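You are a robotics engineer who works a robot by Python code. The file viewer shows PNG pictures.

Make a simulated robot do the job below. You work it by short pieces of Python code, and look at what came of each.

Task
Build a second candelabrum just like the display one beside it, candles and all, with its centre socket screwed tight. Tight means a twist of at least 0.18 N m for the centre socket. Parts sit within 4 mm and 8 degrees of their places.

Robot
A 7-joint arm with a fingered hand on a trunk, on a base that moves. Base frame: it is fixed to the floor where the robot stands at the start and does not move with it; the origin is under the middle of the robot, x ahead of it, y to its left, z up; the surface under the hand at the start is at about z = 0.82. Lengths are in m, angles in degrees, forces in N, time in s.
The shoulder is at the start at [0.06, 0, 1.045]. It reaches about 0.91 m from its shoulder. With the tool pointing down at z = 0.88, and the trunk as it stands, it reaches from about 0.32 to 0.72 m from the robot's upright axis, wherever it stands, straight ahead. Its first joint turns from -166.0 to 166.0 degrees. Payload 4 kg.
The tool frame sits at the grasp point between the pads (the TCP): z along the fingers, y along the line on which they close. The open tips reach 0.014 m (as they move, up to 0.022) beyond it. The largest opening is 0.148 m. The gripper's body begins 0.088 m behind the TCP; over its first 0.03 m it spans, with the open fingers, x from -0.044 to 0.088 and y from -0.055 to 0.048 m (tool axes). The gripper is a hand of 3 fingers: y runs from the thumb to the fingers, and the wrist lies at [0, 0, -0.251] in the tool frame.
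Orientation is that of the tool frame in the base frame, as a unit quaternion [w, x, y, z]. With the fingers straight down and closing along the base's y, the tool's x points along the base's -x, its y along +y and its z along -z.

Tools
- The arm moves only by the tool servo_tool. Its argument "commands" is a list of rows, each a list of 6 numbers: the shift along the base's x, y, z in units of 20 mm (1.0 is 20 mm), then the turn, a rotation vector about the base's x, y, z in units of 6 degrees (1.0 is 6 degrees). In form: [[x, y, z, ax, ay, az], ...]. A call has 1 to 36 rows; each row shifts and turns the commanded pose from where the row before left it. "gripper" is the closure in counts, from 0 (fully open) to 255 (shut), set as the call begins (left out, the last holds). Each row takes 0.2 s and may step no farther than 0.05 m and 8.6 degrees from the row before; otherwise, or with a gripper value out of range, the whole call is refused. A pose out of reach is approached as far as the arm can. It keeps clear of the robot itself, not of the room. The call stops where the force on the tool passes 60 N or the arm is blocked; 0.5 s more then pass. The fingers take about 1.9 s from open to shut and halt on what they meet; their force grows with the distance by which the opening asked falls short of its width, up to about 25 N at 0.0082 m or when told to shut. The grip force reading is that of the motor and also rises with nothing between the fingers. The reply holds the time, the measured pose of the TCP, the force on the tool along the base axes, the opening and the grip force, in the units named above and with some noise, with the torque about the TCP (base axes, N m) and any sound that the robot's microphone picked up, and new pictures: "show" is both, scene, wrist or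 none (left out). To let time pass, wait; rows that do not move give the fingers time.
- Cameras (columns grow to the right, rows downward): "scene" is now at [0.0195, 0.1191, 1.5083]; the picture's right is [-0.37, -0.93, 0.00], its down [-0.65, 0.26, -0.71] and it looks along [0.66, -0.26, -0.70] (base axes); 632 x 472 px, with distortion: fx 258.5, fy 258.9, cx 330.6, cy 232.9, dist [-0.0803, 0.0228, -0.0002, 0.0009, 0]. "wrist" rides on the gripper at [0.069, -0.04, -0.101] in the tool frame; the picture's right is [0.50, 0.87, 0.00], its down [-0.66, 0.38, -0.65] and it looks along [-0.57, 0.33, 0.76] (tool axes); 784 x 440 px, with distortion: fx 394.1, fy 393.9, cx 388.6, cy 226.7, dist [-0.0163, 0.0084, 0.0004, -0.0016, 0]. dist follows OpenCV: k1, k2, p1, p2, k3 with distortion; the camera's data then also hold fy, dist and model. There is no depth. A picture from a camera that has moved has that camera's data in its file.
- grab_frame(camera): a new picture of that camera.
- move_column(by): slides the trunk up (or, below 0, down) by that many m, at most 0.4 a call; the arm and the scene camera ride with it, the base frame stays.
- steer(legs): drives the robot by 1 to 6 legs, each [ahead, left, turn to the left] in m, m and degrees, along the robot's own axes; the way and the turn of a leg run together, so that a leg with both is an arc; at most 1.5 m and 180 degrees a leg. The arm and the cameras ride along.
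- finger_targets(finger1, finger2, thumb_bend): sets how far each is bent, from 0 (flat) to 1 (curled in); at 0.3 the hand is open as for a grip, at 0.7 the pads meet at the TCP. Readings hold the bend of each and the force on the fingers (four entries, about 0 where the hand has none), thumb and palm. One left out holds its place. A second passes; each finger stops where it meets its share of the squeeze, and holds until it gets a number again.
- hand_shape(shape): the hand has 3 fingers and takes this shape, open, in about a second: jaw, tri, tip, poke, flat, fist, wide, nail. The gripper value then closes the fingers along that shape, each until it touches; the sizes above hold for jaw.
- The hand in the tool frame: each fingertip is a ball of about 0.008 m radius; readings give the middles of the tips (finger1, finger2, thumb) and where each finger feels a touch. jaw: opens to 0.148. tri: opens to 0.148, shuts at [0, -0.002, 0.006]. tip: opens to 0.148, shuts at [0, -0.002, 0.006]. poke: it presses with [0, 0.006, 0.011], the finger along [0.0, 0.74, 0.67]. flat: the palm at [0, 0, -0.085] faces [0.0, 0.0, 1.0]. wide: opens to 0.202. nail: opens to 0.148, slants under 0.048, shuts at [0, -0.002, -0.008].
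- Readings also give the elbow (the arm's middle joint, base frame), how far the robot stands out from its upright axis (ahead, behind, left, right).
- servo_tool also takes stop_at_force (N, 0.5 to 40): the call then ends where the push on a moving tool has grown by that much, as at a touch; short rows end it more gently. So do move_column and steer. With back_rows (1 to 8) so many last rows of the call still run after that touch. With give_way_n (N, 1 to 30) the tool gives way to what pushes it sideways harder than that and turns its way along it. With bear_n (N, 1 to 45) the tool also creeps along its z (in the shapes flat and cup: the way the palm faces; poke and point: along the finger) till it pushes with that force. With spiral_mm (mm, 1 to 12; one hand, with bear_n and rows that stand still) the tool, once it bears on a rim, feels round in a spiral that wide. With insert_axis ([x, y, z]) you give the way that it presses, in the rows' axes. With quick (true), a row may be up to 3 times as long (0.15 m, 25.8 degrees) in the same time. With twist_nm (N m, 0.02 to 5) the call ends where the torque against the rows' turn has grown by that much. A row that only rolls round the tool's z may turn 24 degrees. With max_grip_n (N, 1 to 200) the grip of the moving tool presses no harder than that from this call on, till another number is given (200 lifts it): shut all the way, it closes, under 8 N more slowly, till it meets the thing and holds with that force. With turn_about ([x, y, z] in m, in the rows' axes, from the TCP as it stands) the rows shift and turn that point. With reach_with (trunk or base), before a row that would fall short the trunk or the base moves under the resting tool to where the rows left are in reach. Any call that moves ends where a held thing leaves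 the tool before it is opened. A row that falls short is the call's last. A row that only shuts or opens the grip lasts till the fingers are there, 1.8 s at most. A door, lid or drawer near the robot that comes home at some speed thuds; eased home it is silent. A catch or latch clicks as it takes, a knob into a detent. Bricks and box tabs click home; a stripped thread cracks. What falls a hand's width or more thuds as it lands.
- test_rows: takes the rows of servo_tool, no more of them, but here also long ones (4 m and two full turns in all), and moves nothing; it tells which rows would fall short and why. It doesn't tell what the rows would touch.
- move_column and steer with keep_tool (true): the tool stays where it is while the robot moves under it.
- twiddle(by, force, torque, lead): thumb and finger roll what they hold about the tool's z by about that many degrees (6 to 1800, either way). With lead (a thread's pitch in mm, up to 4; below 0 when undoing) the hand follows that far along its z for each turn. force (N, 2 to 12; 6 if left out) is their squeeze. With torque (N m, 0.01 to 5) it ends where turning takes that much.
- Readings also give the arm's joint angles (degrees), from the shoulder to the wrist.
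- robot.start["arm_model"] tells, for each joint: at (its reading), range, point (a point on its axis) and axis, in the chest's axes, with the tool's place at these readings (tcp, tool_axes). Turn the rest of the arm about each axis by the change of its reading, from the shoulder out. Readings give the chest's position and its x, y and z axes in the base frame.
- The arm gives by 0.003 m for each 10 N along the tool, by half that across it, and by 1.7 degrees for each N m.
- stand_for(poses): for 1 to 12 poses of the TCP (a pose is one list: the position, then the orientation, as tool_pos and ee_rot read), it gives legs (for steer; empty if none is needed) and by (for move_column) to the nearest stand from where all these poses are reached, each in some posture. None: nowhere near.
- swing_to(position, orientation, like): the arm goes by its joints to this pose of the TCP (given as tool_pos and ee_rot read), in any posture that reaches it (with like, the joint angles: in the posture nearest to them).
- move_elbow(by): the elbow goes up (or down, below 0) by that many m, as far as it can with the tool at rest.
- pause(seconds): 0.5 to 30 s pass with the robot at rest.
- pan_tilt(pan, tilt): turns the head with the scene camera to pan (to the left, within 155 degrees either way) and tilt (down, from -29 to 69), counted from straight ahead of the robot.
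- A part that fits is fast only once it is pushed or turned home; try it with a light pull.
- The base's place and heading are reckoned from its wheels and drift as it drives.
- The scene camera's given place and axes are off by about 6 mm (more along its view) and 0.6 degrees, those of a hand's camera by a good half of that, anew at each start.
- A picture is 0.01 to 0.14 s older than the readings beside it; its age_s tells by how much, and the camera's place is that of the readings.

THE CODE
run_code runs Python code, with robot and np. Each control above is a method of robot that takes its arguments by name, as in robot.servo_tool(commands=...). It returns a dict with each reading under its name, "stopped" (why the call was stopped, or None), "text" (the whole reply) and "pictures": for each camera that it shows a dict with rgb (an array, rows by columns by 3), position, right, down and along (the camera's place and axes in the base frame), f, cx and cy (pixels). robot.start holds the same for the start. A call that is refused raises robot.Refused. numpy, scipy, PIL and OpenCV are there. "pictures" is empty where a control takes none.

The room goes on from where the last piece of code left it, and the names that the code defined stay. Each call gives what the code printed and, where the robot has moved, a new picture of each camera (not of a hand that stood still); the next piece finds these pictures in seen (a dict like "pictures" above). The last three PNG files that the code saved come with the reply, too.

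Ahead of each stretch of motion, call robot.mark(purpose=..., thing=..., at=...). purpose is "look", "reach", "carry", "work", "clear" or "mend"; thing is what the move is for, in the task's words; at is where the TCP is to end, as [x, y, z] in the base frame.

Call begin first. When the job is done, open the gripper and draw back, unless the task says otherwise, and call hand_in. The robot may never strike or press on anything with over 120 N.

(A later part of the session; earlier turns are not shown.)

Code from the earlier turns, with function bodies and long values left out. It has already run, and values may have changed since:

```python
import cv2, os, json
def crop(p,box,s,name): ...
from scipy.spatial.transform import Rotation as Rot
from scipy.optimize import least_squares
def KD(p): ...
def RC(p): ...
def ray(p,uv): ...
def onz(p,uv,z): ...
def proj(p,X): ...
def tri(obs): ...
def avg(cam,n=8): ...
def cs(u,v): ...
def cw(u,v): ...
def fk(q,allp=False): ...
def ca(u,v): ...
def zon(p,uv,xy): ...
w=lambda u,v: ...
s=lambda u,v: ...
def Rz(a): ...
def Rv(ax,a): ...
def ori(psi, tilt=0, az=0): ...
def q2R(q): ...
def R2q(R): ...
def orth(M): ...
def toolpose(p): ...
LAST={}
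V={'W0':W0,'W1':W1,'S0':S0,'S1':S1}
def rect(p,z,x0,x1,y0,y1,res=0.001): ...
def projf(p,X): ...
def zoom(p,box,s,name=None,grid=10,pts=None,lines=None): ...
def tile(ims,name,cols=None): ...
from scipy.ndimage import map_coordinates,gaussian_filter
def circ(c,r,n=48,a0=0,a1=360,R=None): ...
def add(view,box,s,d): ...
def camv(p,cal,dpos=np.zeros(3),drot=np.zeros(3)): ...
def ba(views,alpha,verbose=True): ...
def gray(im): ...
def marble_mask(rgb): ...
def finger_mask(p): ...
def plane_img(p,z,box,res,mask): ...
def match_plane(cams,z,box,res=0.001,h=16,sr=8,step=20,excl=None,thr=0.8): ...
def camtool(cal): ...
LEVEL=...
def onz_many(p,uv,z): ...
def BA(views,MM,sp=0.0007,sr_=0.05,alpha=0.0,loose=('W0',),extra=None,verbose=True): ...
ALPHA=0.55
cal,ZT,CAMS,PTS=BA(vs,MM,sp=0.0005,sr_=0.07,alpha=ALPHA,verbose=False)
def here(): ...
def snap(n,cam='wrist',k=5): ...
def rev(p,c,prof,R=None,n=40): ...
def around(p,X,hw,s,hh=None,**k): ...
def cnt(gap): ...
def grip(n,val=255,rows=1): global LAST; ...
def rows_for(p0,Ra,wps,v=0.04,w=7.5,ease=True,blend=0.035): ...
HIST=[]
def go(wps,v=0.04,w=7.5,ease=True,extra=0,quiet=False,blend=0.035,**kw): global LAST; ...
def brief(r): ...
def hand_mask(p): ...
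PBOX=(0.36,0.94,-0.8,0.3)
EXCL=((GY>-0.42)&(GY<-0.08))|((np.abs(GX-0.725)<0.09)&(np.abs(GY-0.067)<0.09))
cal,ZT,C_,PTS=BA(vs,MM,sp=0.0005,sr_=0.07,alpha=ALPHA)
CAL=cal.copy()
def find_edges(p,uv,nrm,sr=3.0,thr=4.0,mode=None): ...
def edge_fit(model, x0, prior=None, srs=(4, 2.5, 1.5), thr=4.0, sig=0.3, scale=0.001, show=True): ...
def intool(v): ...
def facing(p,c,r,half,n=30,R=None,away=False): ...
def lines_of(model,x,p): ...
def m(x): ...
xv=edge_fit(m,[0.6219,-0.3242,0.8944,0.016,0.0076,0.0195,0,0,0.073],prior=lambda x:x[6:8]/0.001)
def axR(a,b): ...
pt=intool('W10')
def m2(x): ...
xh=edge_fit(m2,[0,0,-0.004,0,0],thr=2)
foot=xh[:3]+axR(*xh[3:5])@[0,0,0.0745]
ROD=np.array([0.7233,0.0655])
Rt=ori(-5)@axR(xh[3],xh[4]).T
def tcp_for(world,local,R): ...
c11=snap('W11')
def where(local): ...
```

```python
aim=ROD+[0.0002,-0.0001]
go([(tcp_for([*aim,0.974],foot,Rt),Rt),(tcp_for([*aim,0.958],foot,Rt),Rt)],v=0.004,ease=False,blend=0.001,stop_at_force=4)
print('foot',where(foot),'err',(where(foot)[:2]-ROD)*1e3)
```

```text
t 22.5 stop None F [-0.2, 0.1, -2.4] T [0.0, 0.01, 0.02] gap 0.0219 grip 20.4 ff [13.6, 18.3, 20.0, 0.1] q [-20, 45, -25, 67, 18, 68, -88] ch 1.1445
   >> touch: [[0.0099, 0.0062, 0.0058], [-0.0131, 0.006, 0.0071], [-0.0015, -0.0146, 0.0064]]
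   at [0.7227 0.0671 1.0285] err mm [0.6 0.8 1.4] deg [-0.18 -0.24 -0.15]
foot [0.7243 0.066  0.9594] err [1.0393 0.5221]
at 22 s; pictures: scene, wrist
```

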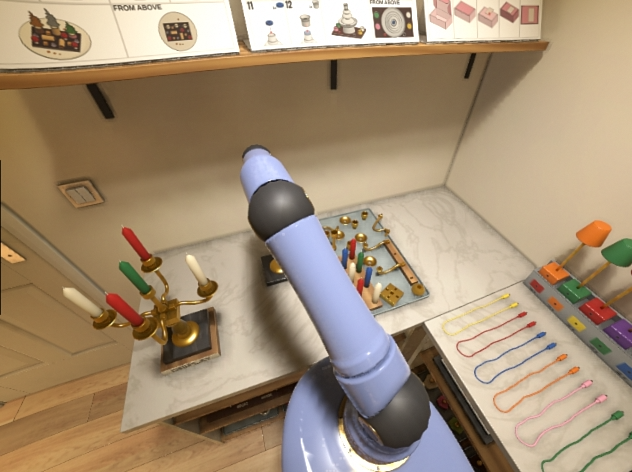

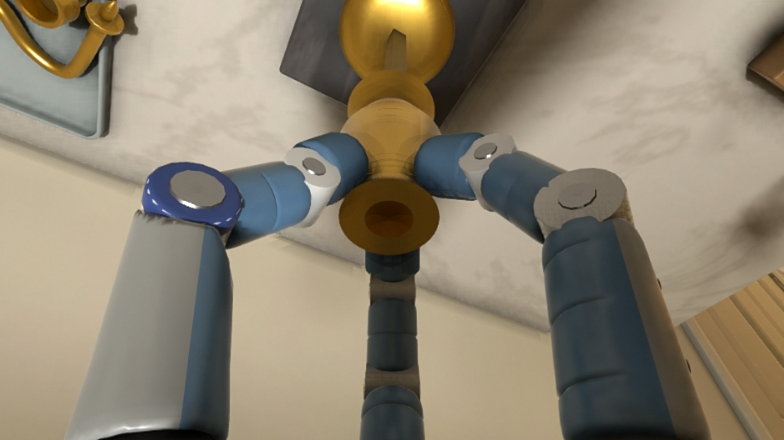

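```python
aim=ROD+[0.0003,0.0002]
go([(tcp_for([*aim,0.855],foot,Rt),Rt)],v=0.016)
if not LAST['stopped'] and LAST['force'][2]<2:
    p,R=here();go([(p-[0,0,0.016],R)],v=0.003,ease=False,stop_at_force=4)
print('foot',where(foot))
c12=snap('W12')
```

```text
t 24.6 stop None F [0.2, -0.8, -2.8] T [0.04, 0.02, 0.01] gap 0.0218 grip 20.1 ff [12.9, 18.9, 20.1, 0.0] q [-20, 53, -23, 73, 22, 56, -91] ch 1.1455
   >> touch: [[0.0097, 0.0053, 0.0072], [-0.0134, 0.0055, 0.0072], [-0.0006, -0.0144, 0.0066]]
   at [0.7209 0.0671 0.9231] err mm [-1.3  0.6 -1. ] deg [0.38 0.2  0.26]
t 26.0 stop stopped in row 5: the force on the tool changed by as much as was asked; the commanded pose now lies on the row's line, as far along as the tool got F [-1.0, 0.8, -0.7] T [0.01, 0.02, 0.01] gap 0.0215 grip 20.1 ff [12.5, 19.4, 20.1, 0.0] q [-19, 54, -23, 73, 22, 56, -91] ch 1.1455
   >> touch: [[0.0106, 0.0056, 0.0071], [-0.013, 0.0054, 0.0068], [-0.0009, -0.0137, 0.0068]]
   >> stopped in row 5: the force on the tool changed by as much as was asked; the commanded pose now lies on the row's line, as far along as the tool got
   at [0.7217 0.0658 0.9174] err mm [ 0.9 -1.3 10.3] deg [ 0.03 -0.11 -0.08]
foot [0.723  0.0655 0.8483]
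at 26 s; pictures: scene, wrist
```

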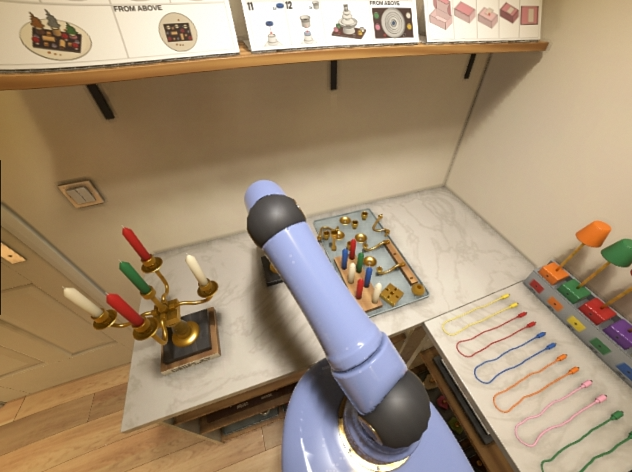

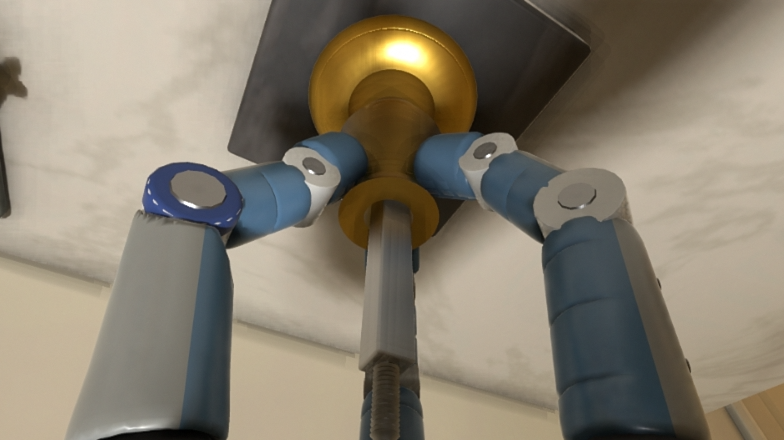

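```python
def release(gap,rows=1):
    global LAST
    LAST=robot.servo_tool(commands=[[0.]*6]*rows,gripper=cnt(gap));print('released: gap',LAST['finger_gap'],'F',LAST['force']);return LAST
robot.mark(purpose="clear",thing="vase-shaped stem piece",at=[0.72,0.06,1.02])
release(0.062)
go([([0.722,0.065,1.025],ori(-8))],quiet=True)
c13=snap('W13')
robot.mark(purpose="reach",thing="ball-shaped stem piece",at=[0.44,-0.35,0.842])
go([([0.66,0.0,1.05],ori(-25)),([0.46,-0.27,1.01],ori(-85))],gripper=cnt(0.075))
c14=snap('W14');snap('S14','scene')
zoom(c14,(150,0,650,330),2.4,'a.png')
zoom(c13,(250,0,550,250),3,'b.png')
```

```text
released: gap 0.0627 F [0.7, 0.1, -0.2]
t 31.4 stop None F [-0.3, -0.5, 0.2] T [0.0, 0.01, -0.01] gap 0.0743 grip 0.1 ff [0.0, 0.1, 0.1, 0.1] q [0, 27, -50, 112, 26, 52, -69] ch 1.1454
   at [ 0.4598 -0.2724  1.0099] err mm [-0.2 -2.4 -0.1] deg [ 0.03 -0.09  0.  ]
at 31 s; pictures: scene, wrist, a.png, b.png
```

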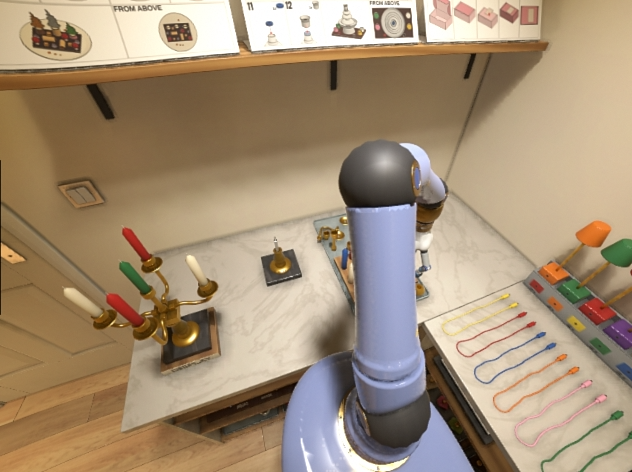

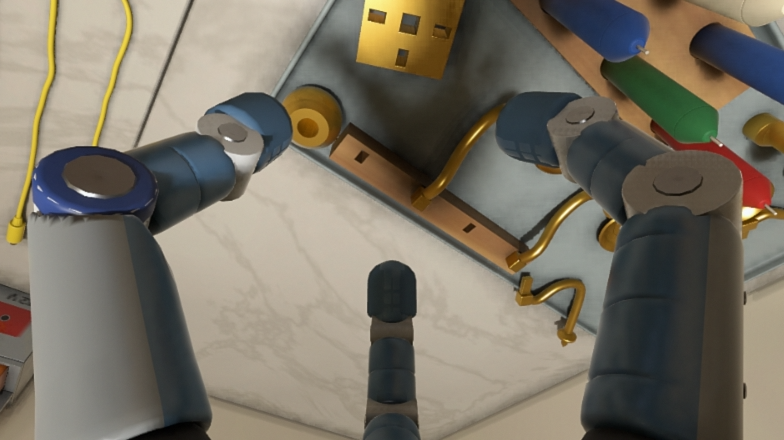

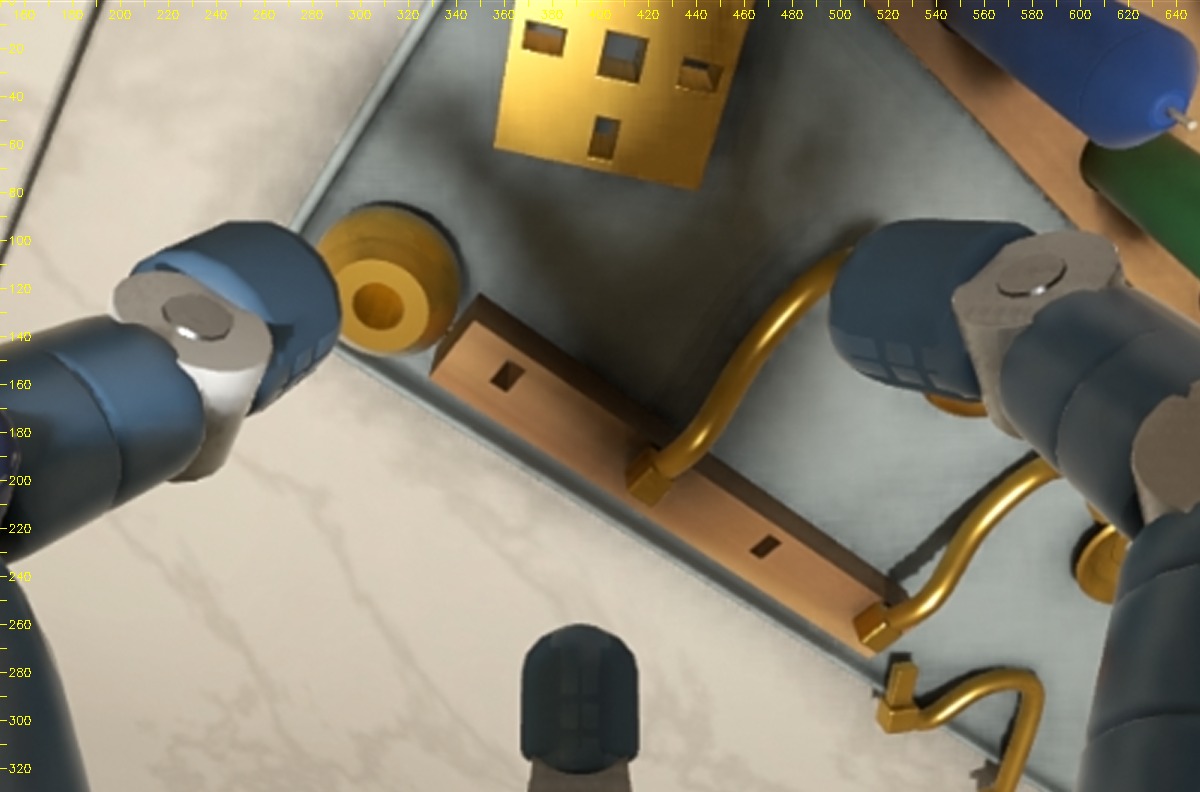

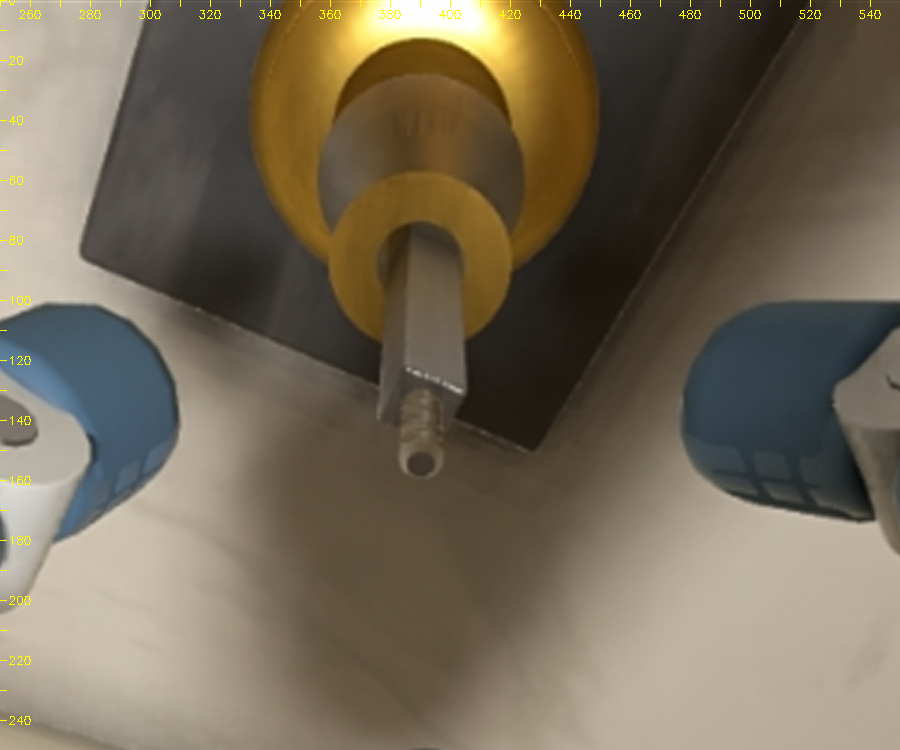

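```python
add('W14',(150,0),2.4,dict(ball=(378,306),slot1=(507,376),slot3=(765,547),rackc=(875,657),hub=(621,57),blue1=(1193,125)))
add('W13',(250,0),3,dict(rodN=(404,366),rodL=(378,417),rodR=(466,391),rodtip=(421,464),baseFR=(80,257),baseFL=(531,451)))
add('W10',(330,0),4,dict(baseFR=(36,314)))
add('W2',(390,295),6,dict(baseFL=(258,440)))
LEVEL.append(['baseC','baseFR','baseFL'])
vs=['W0','W2','W3','W4','W5','W9','W10','W13','W14']
MM,PI=match_plane({v:CAMS[v] for v in vs},ZT,PBOX,excl=EXCL,thr=0.75)
cal,ZT,C_,PTS=BA(vs,MM,sp=0.0005,sr_=0.07,alpha=ALPHA,verbose=False);CAMS.update(C_);CAL=cal.copy()
for k in ['rodN','rodL','rodR','rodtip','baseC','baseFR','baseFL','vase','hub','ball','slot1','slot3']: print(k,PTS[k])
def top(v,z,c,hw,res=0.0002,pts=None,lines=None):
    im=np.ascontiguousarray(rect(CAMS[v],z,c[0]-hw,c[0]+hw,c[1]-hw,c[1]+hw,res)[0])
    px=lambda q:np.c_[(c[1]+hw-q[:,1])/res,(c[0]+hw-q[:,0])/res]
    for a in np.arange(np.ceil((c[0]-hw)*100),(c[0]+hw)*100):
        y=int((c[0]+hw-a/100)/res);cv2.line(im,(0,y),(6,y),(255,255,0));cv2.putText(im,'%d'%a,(7,y+4),0,0.35,(255,255,0))
    for a in np.arange(np.ceil((c[1]-hw)*100),(c[1]+hw)*100):
        x=int((c[1]+hw-a/100)/res);cv2.line(im,(x,0),(x,6),(255,255,0));cv2.putText(im,'%d'%a,(x-10,17),0,0.35,(255,255,0))
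    for l in lines or []: cv2.polylines(im,[(px(np.array(l))*8).astype(np.int32)],False,(0,255,255),1,cv2.LINE_AA,3)
    return im
tile([top(v,0.828,(0.45,-0.335),0.06,0.00025) for v in ('W0','W2','W3','W14')],'a.png',2)
```

```text
cost 170.4 rms [1.0, 0.56, 0.74, 0.27, 0.61] zt 0.8172 +- 0.0025
 cal mm [-0.5123 -0.5708 -0.0357] deg [ 0.2121 -0.2925 -0.0655] sd [0.4281 0.3075 2.4973] [0.0432 0.0445 0.0645]
rodN [0.7184 0.0611 0.972 ]
rodL [0.7274 0.0605 0.9717]
rodR [0.7187 0.0704 0.9718]
rodtip [0.7241 0.066  0.9861]
baseC [0.6625 0.132  0.8375]
baseFR [ 0.7831 -0.0017  0.8375]
baseFL [0.7902 0.1251 0.8376]
vase [ 0.6217 -0.3241  0.8949]
hub [ 0.46   -0.2541  0.8429]
ball [ 0.4404 -0.3496  0.8505]
slot1 [ 0.4877 -0.3528  0.8406]
slot3 [ 0.6075 -0.3589  0.8405]
at 31 s; pictures: a.png
```

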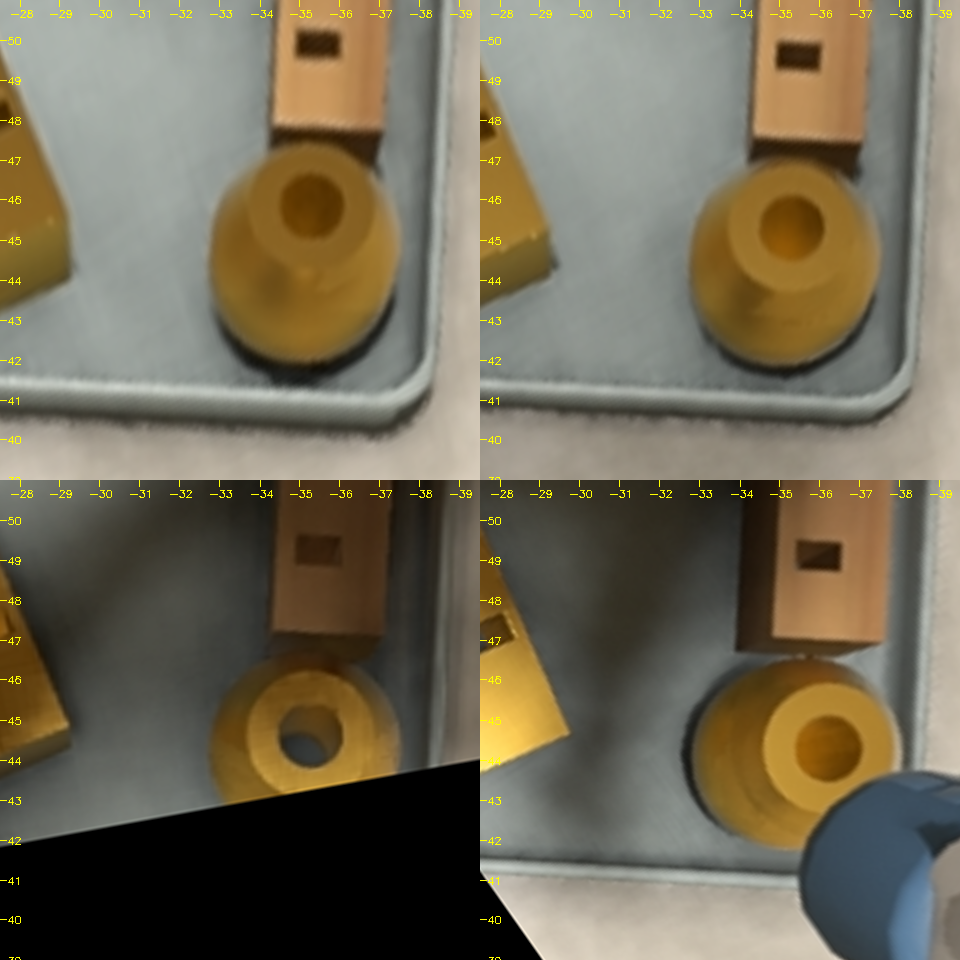

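```python
CMD=None
def go(wps,v=0.04,w=7.5,ease=True,extra=0,quiet=False,blend=0.035,k=0.3,**kw):
    # the commanded pose persists between calls: aim from its running estimate, not from the last scatter
    global LAST,CMD
    pm,Rm=here()
    if CMD is None: CMD=(pm,Rm)
    p,R=CMD; rows=rows_for(p,R,wps,v,w,ease,blend)+[[0.]*6]*extra
    while rows:
        r=robot.servo_tool(commands=rows[:36],**kw); rows=rows[36:]
        if r['stopped']: break
    LAST=r; p2,R2=here(); tp,tR=np.array(wps[-1][0],float),wps[-1][1]
    e=p2-tp;er=Rot.from_matrix(R2@tR.T).as_rotvec()
    if r['stopped'] or np.linalg.norm(e)>0.006 or any(a in kw for a in ('bear_n','give_way_n')):
        d=tp-(np.array(wps[-2][0]) if len(wps)>1 else p)
        if r['stopped'] and np.linalg.norm(d)>1e-4 and np.linalg.norm(er)<0.02 and not any(a in kw for a in ('bear_n','give_way_n')) and np.linalg.norm(np.cross(e,d/np.linalg.norm(d)))<0.004:
            d/=np.linalg.norm(d);CMD=(tp+d*(e@d)+k*(e-d*(e@d)),Rot.from_rotvec(k*er).as_matrix()@tR)
        else: CMD=(p2,R2)
    else: CMD=(tp+k*e,Rot.from_rotvec(k*er).as_matrix()@tR)
    HIST.append(dict(p0=p,R0=R,tgt=wps[-1],p=p2,R=R2,r={k_:x for k_,x in r.items() if k_!='pictures'}))
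    if not quiet:
        brief(r); print('   at',p2,'err mm',(e*1000).round(1),'deg',np.degrees(er).round(2))
    return r
p,R=here();CMD=(p+[0,0.001,0],R)
B=PTS['ball']
go([([B[0]+.002,B[1]+.012,0.93],ori(-96)),([B[0],B[1],0.885],ori(-96))],gripper=cnt(0.058),v=0.035)
c15=snap('W15')
BALL=[(0.0140,0),(0.0078,0),(0.0225,-0.015)]
around(c15,B,120,3.5,lines=rev(c15,B,BALL),name='a.png')
```

```text
t 33.1 stop None F [0.5, 0.4, -0.1] T [-0.01, 0.01, 0.04] gap 0.057 grip 0.2 ff [0.0, 0.0, 0.0, 0.0] q [19, 47, -39, 105, 43, 43, -77] ch 1.1453
   at [ 0.4407 -0.3487  0.8836] err mm [ 0.3  0.9 -1.4] deg [ 0.25  0.3  -0.12]
at 33 s; pictures: scene, wrist, a.png
```

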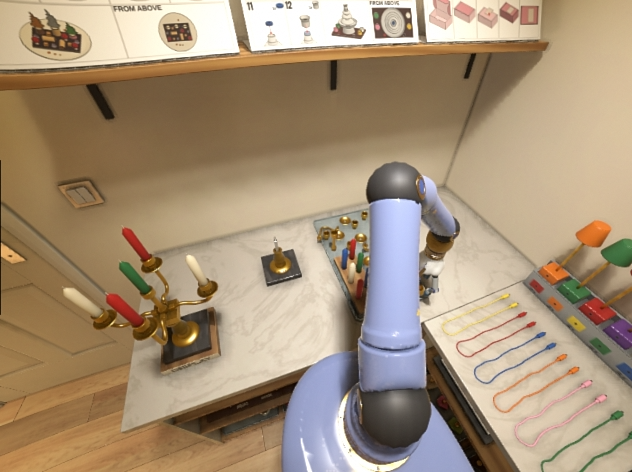

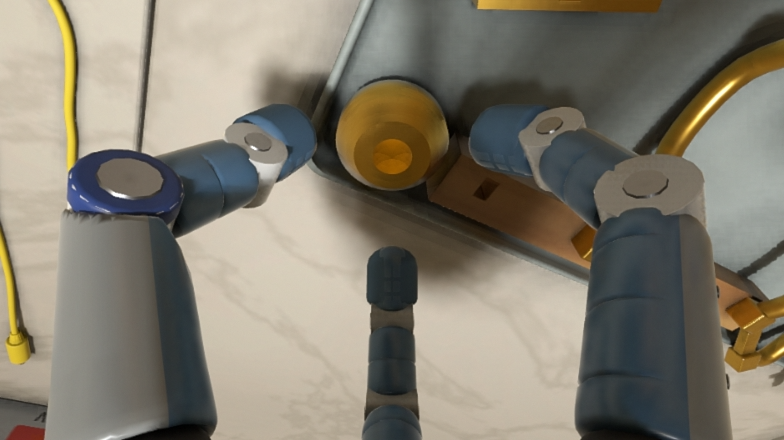

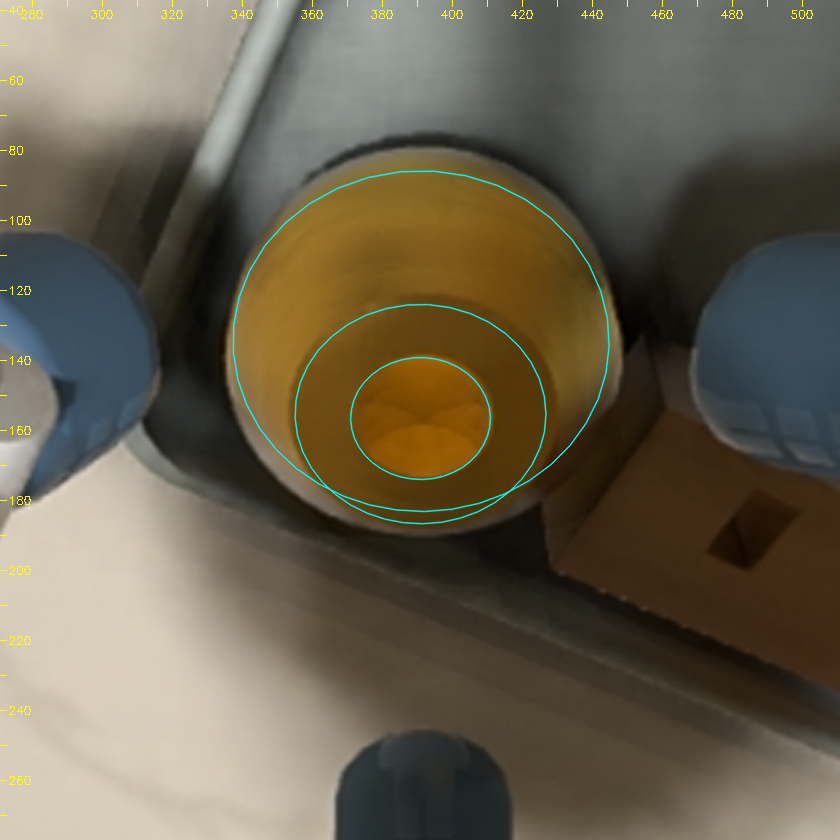

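```python
go([([B[0],B[1],0.8585],ori(-96))],v=0.02,quiet=True) if False else None
r=go([([B[0],B[1],0.8432],ori(-96))],v=0.005,ease=False,stop_at_force=3)
c16=snap('W16')
if not r['stopped']:
    grip(20,rows=2)
    robot.mark(purpose="carry",thing="ball-shaped stem piece",at=[0.723,0.0655,0.945])
    go([([B[0],B[1],0.89],ori(-96))],v=0.02)
    c17=snap('W17');print(LAST['fingertips'])
    tile([zoom(c16,(290,70,500,290),3),zoom(c17,(290,70,500,290),3)],'a.png')
```

```text
t 35.5 stop stopped in row 9: the force on the tool changed by as much as was asked; the commanded pose now lies on the row's line, as far along as the tool got F [0.6, -0.4, 2.4] T [-0.09, -0.03, 0.04] gap 0.0567 grip 0.1 ff [0.1, 3.1, 0.1, 0.0] q [22, 51, -36, 105, 46, 39, -79] ch 1.1453
   >> touch: [-, [-0.0333, 0.0171, 0.0151], -]
   >> stopped in row 9: the force on the tool changed by as much as was asked; the commanded pose now lies on the row's line, as far along as the tool got
   at [ 0.4408 -0.3494  0.8493] err mm [0.5 0.2 6.1] deg [-0.07  0.07 -0.07]
at 35 s; pictures: scene, wrist
```

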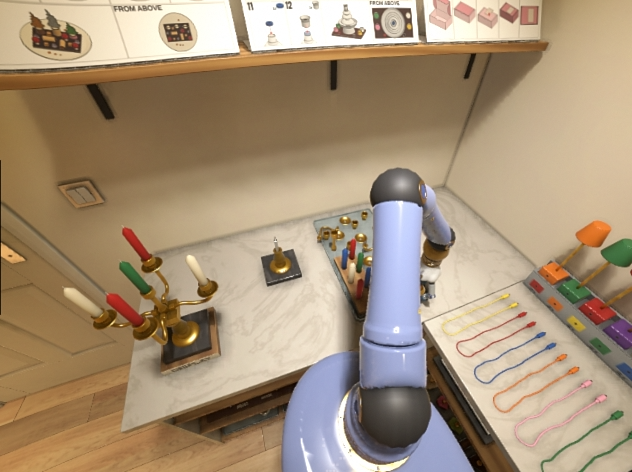

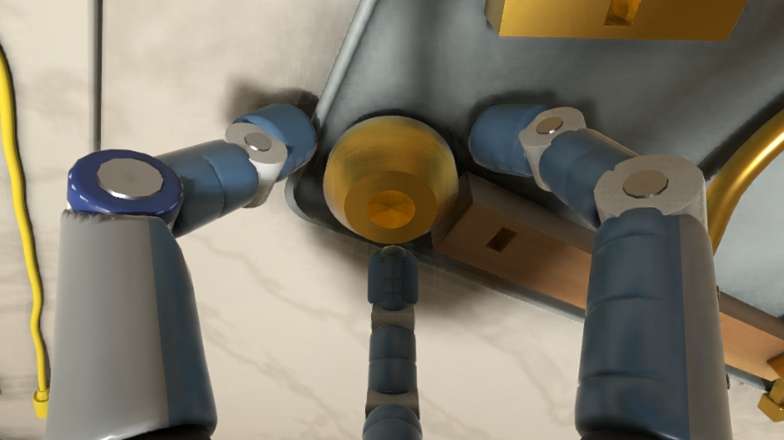

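```python
print('touch world',V['W16']['tcp']+V['W16']['R']@[-0.0333,0.0171,0.0151])
ct=camtool(CAL)
for v in ('W2','W3','W4','W5','W13','W14','W15','W16'):
    tp=np.array(V[v]['tips'])[1];col=V[v]['rgb'][:,390:395].astype(float).mean(1)
    v0=projf(ct,tp)[0,1];rng=np.arange(int(v0-42),int(v0-10));gq=np.linalg.norm(col[rng+1]-col[rng-1],axis=1);k=gq.argmax()
    vt=rng[k]+0.5*(gq[k-1]-gq[k+1])/(gq[k-1]-2*gq[k]+gq[k+1])
    o,d=ray(ct,(392,vt));dist=np.linalg.norm(np.cross(tp-o,d));print(v,round(vt,1),'tangent dist mm',round(dist*1e3,2),'angle',np.degrees(np.arccos(d[2])).round(1))
tile([top(v,0.829,(0.44,-0.365),0.04,0.0002) for v in ('W0','W2','W3','W14','W15','W16')],'a.png',3)
```

```text
touch world [ 0.4543 -0.3843  0.8342]
W2 312.8 tangent dist mm 11.11 angle 53.3
W3 287.1 tangent dist mm 10.69 angle 49.7
W4 267.2 tangent dist mm 11.19 angle 46.8
W5 248.2 tangent dist mm 10.22 angle 44.1
W13 249.7 tangent dist mm 11.3 angle 44.3
W14 259.9 tangent dist mm 9.92 angle 45.8
W15 245.8 tangent dist mm 10.58 angle 43.8
W16 227.9 tangent dist mm 16.74 angle 41.1
at 35 s; pictures: a.png
```

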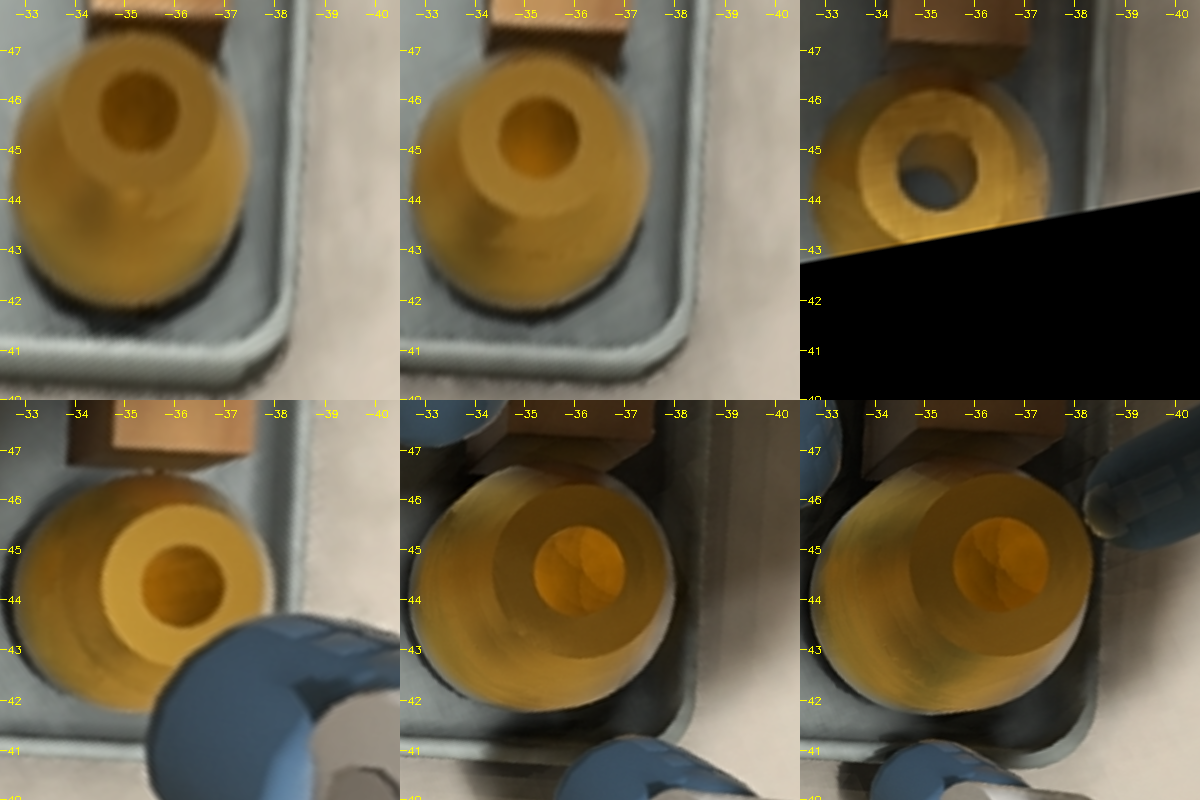

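```python
def set_calz(z):
    global CAL,ZT
    dz=z-CAL[2];CAL[2]=z
    for v in CAMS:
        if v[0]=='W': CAMS[v]=dict(CAMS[v]);CAMS[v]['position']=CAMS[v]['position']+toolpose(V[v])[1]@[0,0,dz]
    for k in PTS: PTS[k]=PTS[k]-[0,0,dz]
    ZT-=dz
set_calz(-0.0036);B=PTS['ball'];print(B,ZT)
go([([B[0],B[1],0.8500],ori(-96))],gripper=255,max_grip_n=20,extra=6)
print(LAST['fingertips'])
robot.mark(purpose="carry",thing="ball-shaped stem piece",at=[0.723,0.0655,0.955])
go([([B[0],B[1],0.885],ori(-96))],v=0.015)
c17=snap('W17');print(LAST['fingertips'])
tile([zoom(c16,(290,70,500,290),3),zoom(c17,(290,70,500,290),3)],'a.png')
```

```text
[ 0.4404 -0.3496  0.8541] 0.8207845308127935
t 37.8 stop None F [-0.3, -0.5, 0.0] T [0.01, -0.01, -0.02] gap 0.0396 grip 14.5 ff [14.9, 12.1, 13.9, 0.0] q [22, 51, -36, 105, 45, 39, -79] ch 1.1453
   >> mean force: [-0.12, -0.37, 0.04]
   >> touch: [[0.0208, 0.0113, 0.0058], [-0.0184, 0.0097, 0.0054], [0.0012, -0.0233, 0.0061]]
   at [ 0.4405 -0.3511  0.8492] err mm [ 0.1 -1.5 -0.8] deg [ 0.2   0.27 -0.09]
[[0.0228, 0.0148, 0.0059], [-0.0241, 0.0129, 0.0051], [0.0, -0.0276, 0.006]]
t 39.1 stop None F [0.4, -0.7, -1.8] T [0.01, -0.05, 0.02] gap 0.0401 grip 20.2 ff [20.9, 16.3, 19.8, 0.0] q [20, 46, -39, 106, 42, 43, -77] ch 1.1453
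   >> touch: [[0.0201, 0.0099, 0.0057], [-0.019, 0.0109, 0.0058], [0.0005, -0.0224, 0.0063]]
   at [ 0.4386 -0.3491  0.8857] err mm [-1.8  0.5  0.7] deg [ 0.1   0.15 -0.1 ]
[[0.025, 0.0135, 0.0064], [-0.0229, 0.0125, 0.0055], [0.0, -0.0276, 0.006]]
at 39 s; pictures: scene, wrist, a.png
```

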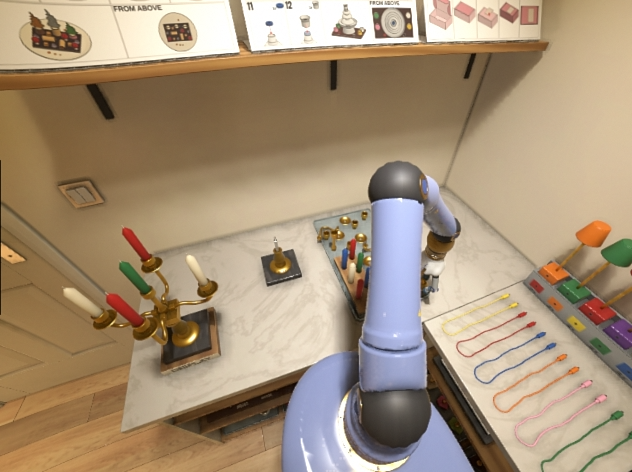

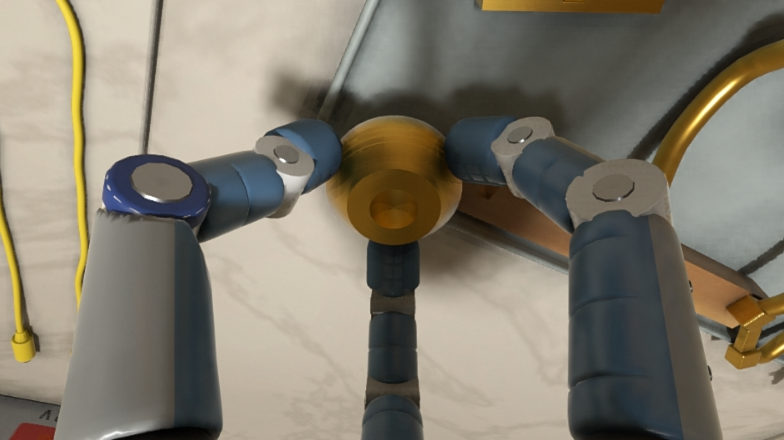

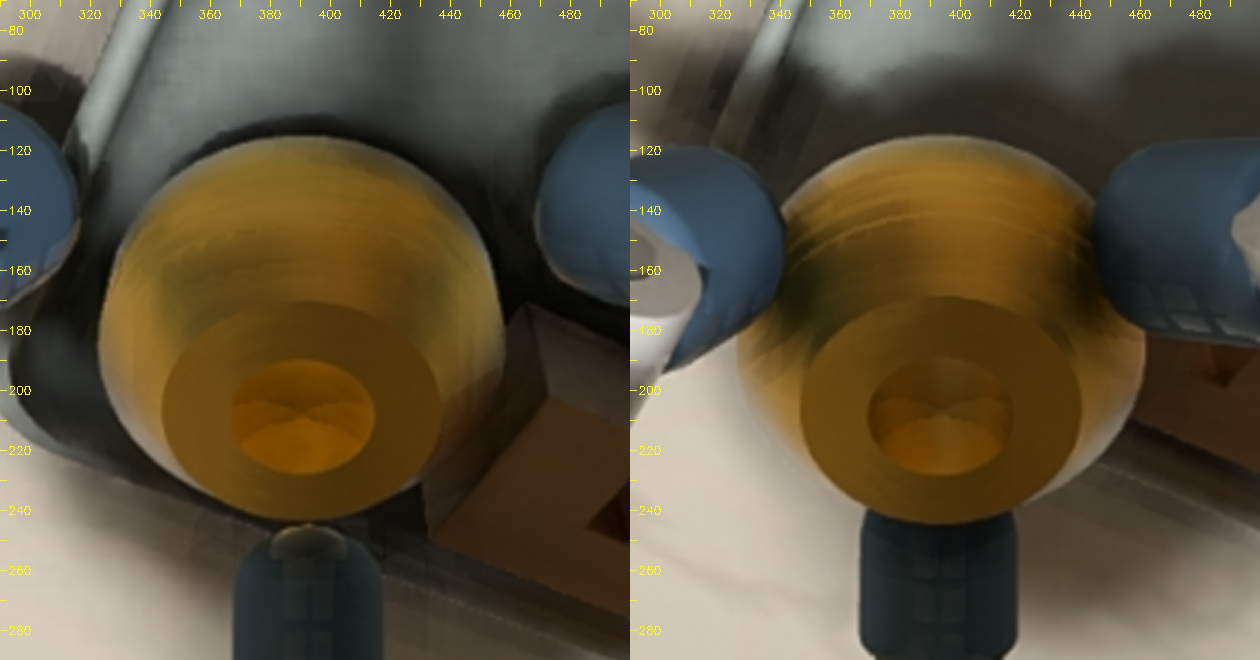

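```python
p=c16=CAMS['W16']
xb=edge_fit(lambda x:[(CAMS[v],circ(np.r_[x[:2]+(x[5:7] if v=='W16' else 0),x[2]],r,40)) for v in ('W14','W15','W16') for r in x[3:5]],[*B,0.015,0.0078,0,0],prior=lambda x:x[5:]/0.0007,thr=2)
pt=intool('W17')
def m2(x):
    R=axR(x[3],x[4]);return [(pt,circ(x[:3],xb[3],60,R=R)),(pt,circ(x[:3],xb[4],30,R=R))]
xh=edge_fit(m2,[0.0005,0,-0.005,0,0],thr=2,prior=lambda x:x[3:]/0.02)
foot=xh[:3]+axR(*xh[3:5])@[0,0,0.031];print('foot',foot,np.degrees(xh[3:]))
ROD=np.array([0.7233,0.0656])
Rt=ori(-60)@axR(xh[3],xh[4]).T
go([([0.45,-0.33,1.01],ori(-92)),([0.70,0.03,1.045],ori(-63)),(tcp_for([*ROD,0.998],foot,Rt),Rt)],blend=0.04)
c18=snap('W18');print('foot err',(where(foot)[:2]-ROD)*1e3)
def rodlines(p,z0=0.926): return [projf(p,[[*PTS[k][:2],z0],[*PTS[k][:2],0.9755]]) for k in ('rodN','rodL','rodR')]+[projf(p,circ([*ROD,0.9265],0.016))]
zoom(c18,(310,20,480,260),4,'a.png',lines=rodlines(c18)+lines_of(m2,xh,pt))
```

```text
fit n 231 med px 0.16 x [ 0.4404 -0.3488  0.8551  0.0149  0.0077 -0.0006  0.0001] sd*1e3 [0.07 0.17 0.32 0.04 0.03 0.04 0.07]
  fit n 92 med px 0.07 x [ 0.0016 -0.0006 -0.0065 -0.0192 -0.0297] sd*1e3 [0.1  0.06 0.15 3.59 3.67]
foot [ 0.0007 -0.      0.0245] [-1.1008 -1.7002]
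t 43.0 stop None F [0.9, 0.4, -1.5] T [0.03, 0.01, 0.01] gap 0.0396 grip 20.5 ff [20.3, 15.8, 20.2, 0.0] q [-22, 50, -33, 62, 27, 75, -38] ch 1.1459
   >> touch: [[0.0198, 0.0097, 0.0058], [-0.0189, 0.0102, 0.0049], [0.0016, -0.0229, 0.0055]]
   at [0.7247 0.0648 1.0229] err mm [0.2 0.2 0.5] deg [-0.04 -0.17 -0.07]
foot err [0.32   0.1869]
at 43 s; pictures: scene, wrist, a.png
```

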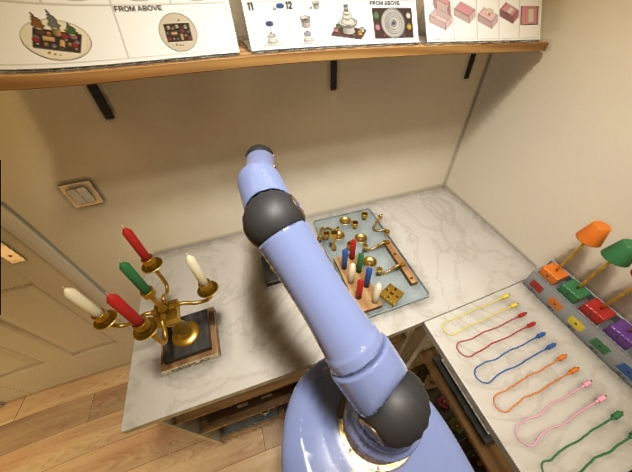

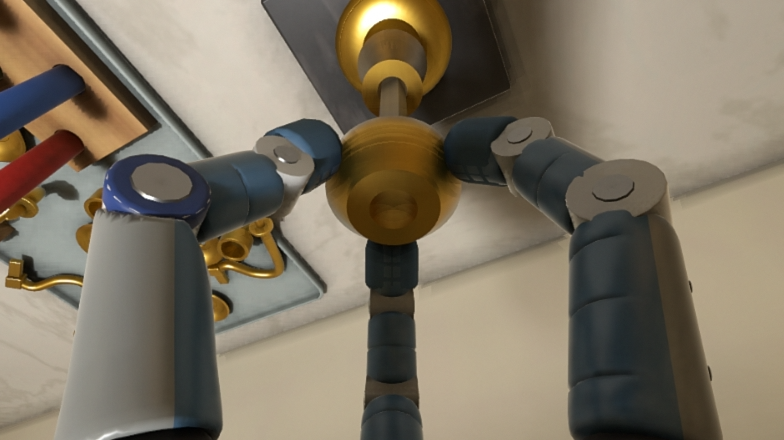

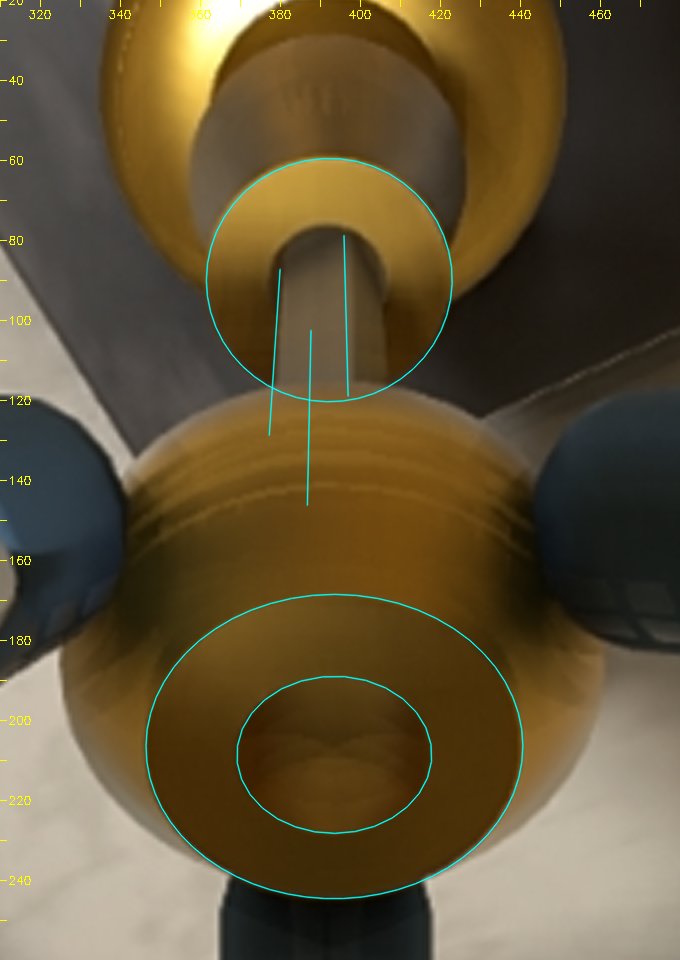

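```python
go([(tcp_for([*ROD,0.920],foot,Rt),Rt)],v=0.005,ease=False,stop_at_force=4)
print('foot',where(foot))
c19=snap('W19')
```

```text
t 46.8 stop stopped in row 16: the force on the tool changed by as much as was asked; the commanded pose now lies on the row's line, as far along as the tool got F [0.6, 0.8, -0.6] T [0.01, 0.01, 0.05] gap 0.0396 grip 19.9 ff [20.8, 14.6, 20.4, 0.0] q [-23, 55, -32, 67, 30, 66, -40] ch 1.146
   >> touch: [[0.0196, 0.0099, 0.006], [-0.0197, 0.011, 0.0048], [0.0005, -0.0231, 0.006]]
   >> stopped in row 16: the force on the tool changed by as much as was asked; the commanded pose now lies on the row's line, as far along as the tool got
   at [0.7247 0.0647 0.9492] err mm [0.3 0.2 4.8] deg [-0.04 -0.24 -0.  ]
foot [0.7237 0.0657 0.9248]
at 47 s; pictures: scene, wrist
```

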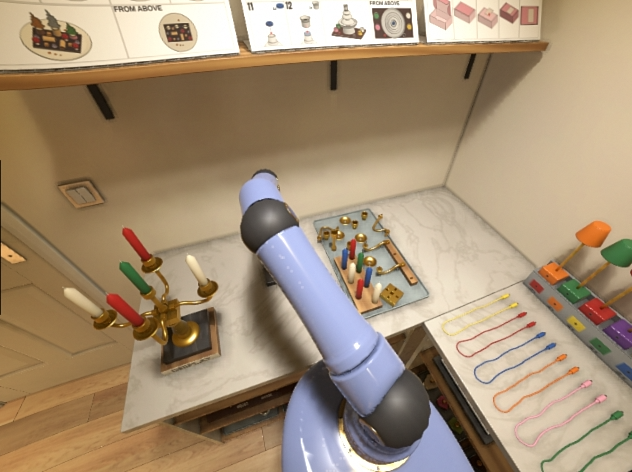

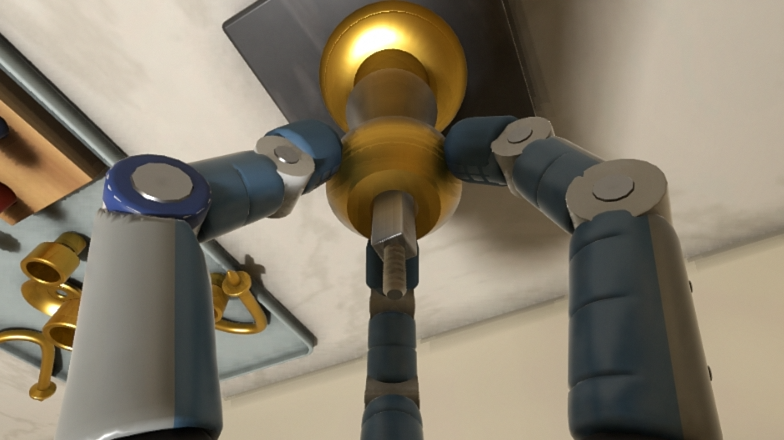

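```python
robot.mark(purpose="clear",thing="ball-shaped stem piece",at=[0.72,0.06,1.02])
release(0.066)
go([([0.724,0.065,1.02],ori(-60))],quiet=True)
c20=snap('W20')
robot.mark(purpose="reach",thing="hub",at=[0.467,-0.251,0.843])
go([([0.67,0.01,1.04],ori(-52)),([0.46,-0.24,1.02],ori(-8)),([0.455,-0.258,0.965],ori(-8))],gripper=cnt(0.082))
c21=snap('W21')
def sq(c,a,b,yaw,n=12,trim=0.12,R=None):
    # four sides of a rectangle (half sizes a,b) as separate polylines
    Rr=(np.eye(3) if R is None else R)@Rz(yaw);k=np.array([[a,b,0],[-a,b,0],[-a,-b,0],[a,-b,0],[a,b,0]]);t=np.linspace(trim,1-trim,n)[:,None]
    return [np.array(c)+(k[i]+t*(k[i+1]-k[i]))@Rr.T for i in range(4)]
H=PTS['hub']
around(c21,H,90,5,lines=[projf(c21,l) for l in sq(H,.03,.03,22,trim=0)],name='a.png')
```

```text
released: gap 0.0653 F [0.7, 0.4, 0.3]
t 52.3 stop None F [0.3, -0.1, -0.2] T [-0.02, -0.02, 0.0] gap 0.0809 grip 0.0 ff [0.1, 0.0, 0.0, 0.0] q [14, 26, -31, 116, 20, 42, -139] ch 1.1455
   at [ 0.4544 -0.2583  0.9671] err mm [-0.6 -0.3  2.1] deg [-0.07  0.04 -0.19]
at 52 s; pictures: scene, wrist, a.png
```

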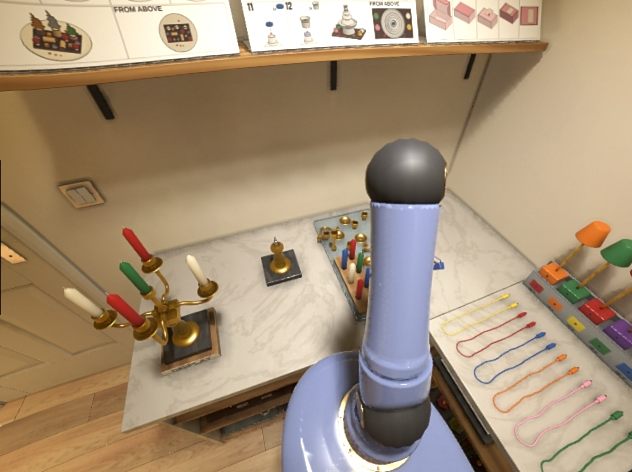

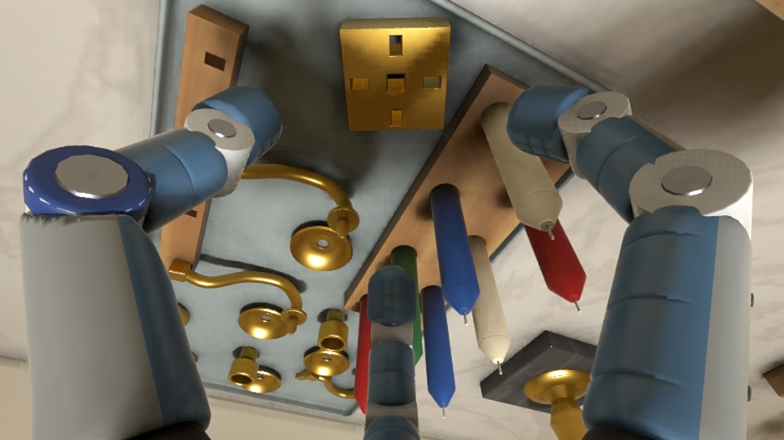

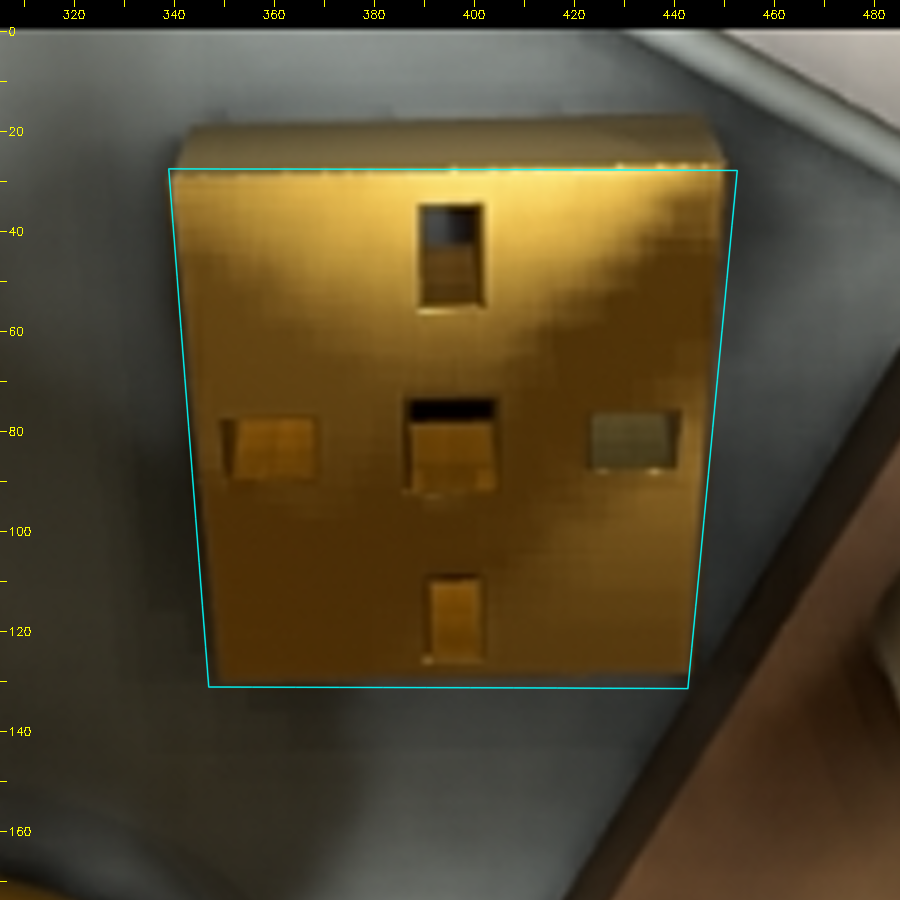

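```python
def hubmodel(p,c,yaw,a,h,sr_,sa,sb,R=None,sides=range(4)):
    R_=np.eye(3) if R is None else R
    out=[l for i,l in enumerate(sq(c,a,a,yaw,14,R=R)) if i in sides]+sq(c,h,h,yaw,5,0.25,R=R)
    for k in range(4): out+=sq(np.array(c)+R_@Rz(yaw+90*k)@[sr_,0,0],sa,sb,yaw+90*k,4,0.28,R=R)
    return [(p,l) for l in out]
vv=('W21','W3','W14','W2')
def m(x):
    out=[]
    for i,v in enumerate(vv):
        c=x[:3]+(np.r_[x[9+2*i:11+2*i],0]);out+=hubmodel(CAMS[v],c,np.degrees(x[3]*30),*x[4:9])
    return out
xH=edge_fit(m,[*H,np.radians(21)/30,0.029,0.0053,0.0205,0.0055,0.0036]+[0]*8,prior=lambda x:x[9:]/0.0004,srs=(2.5,1.5,1.2),thr=3)
print('yaw',np.degrees(xH[3]*30))
tile([around(CAMS[v],xH[:3],hw,330/hw,lines=lines_of(m,xH,CAMS[v]),grid=0) for v,hw in (('W21',62),('W14',62))],'a.png')
print(tri([(CAMS['W21'],(343.5,217)),(CAMS['W4'],(487.3,29)),(CAMS['W3'],(405,164))]))
```

```text
fit n 529 med px 0.17 x [ 0.4598 -0.2542  0.8467  0.0135  0.0293  0.0055  0.0209  0.0053  0.0034 -0.0004 -0.0001  0.0002 -0.0001  0.0003  0.0003 -0.0001 -0.    ] sd*1e3 [0.38 0.23 0.69 0.03 0.08 0.03 0.06 0.04 0.03 0.27 0.23 0.27 0.23 0.3  0.28 0.3  0.22]
yaw 23.19553972891579
(array([ 0.5531, -0.2538,  0.8635]), [array([0.2, 0.8]), array([-0.6,  0.5]), array([ 0.2, -0.7])])
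at 52 s; pictures: a.png
```

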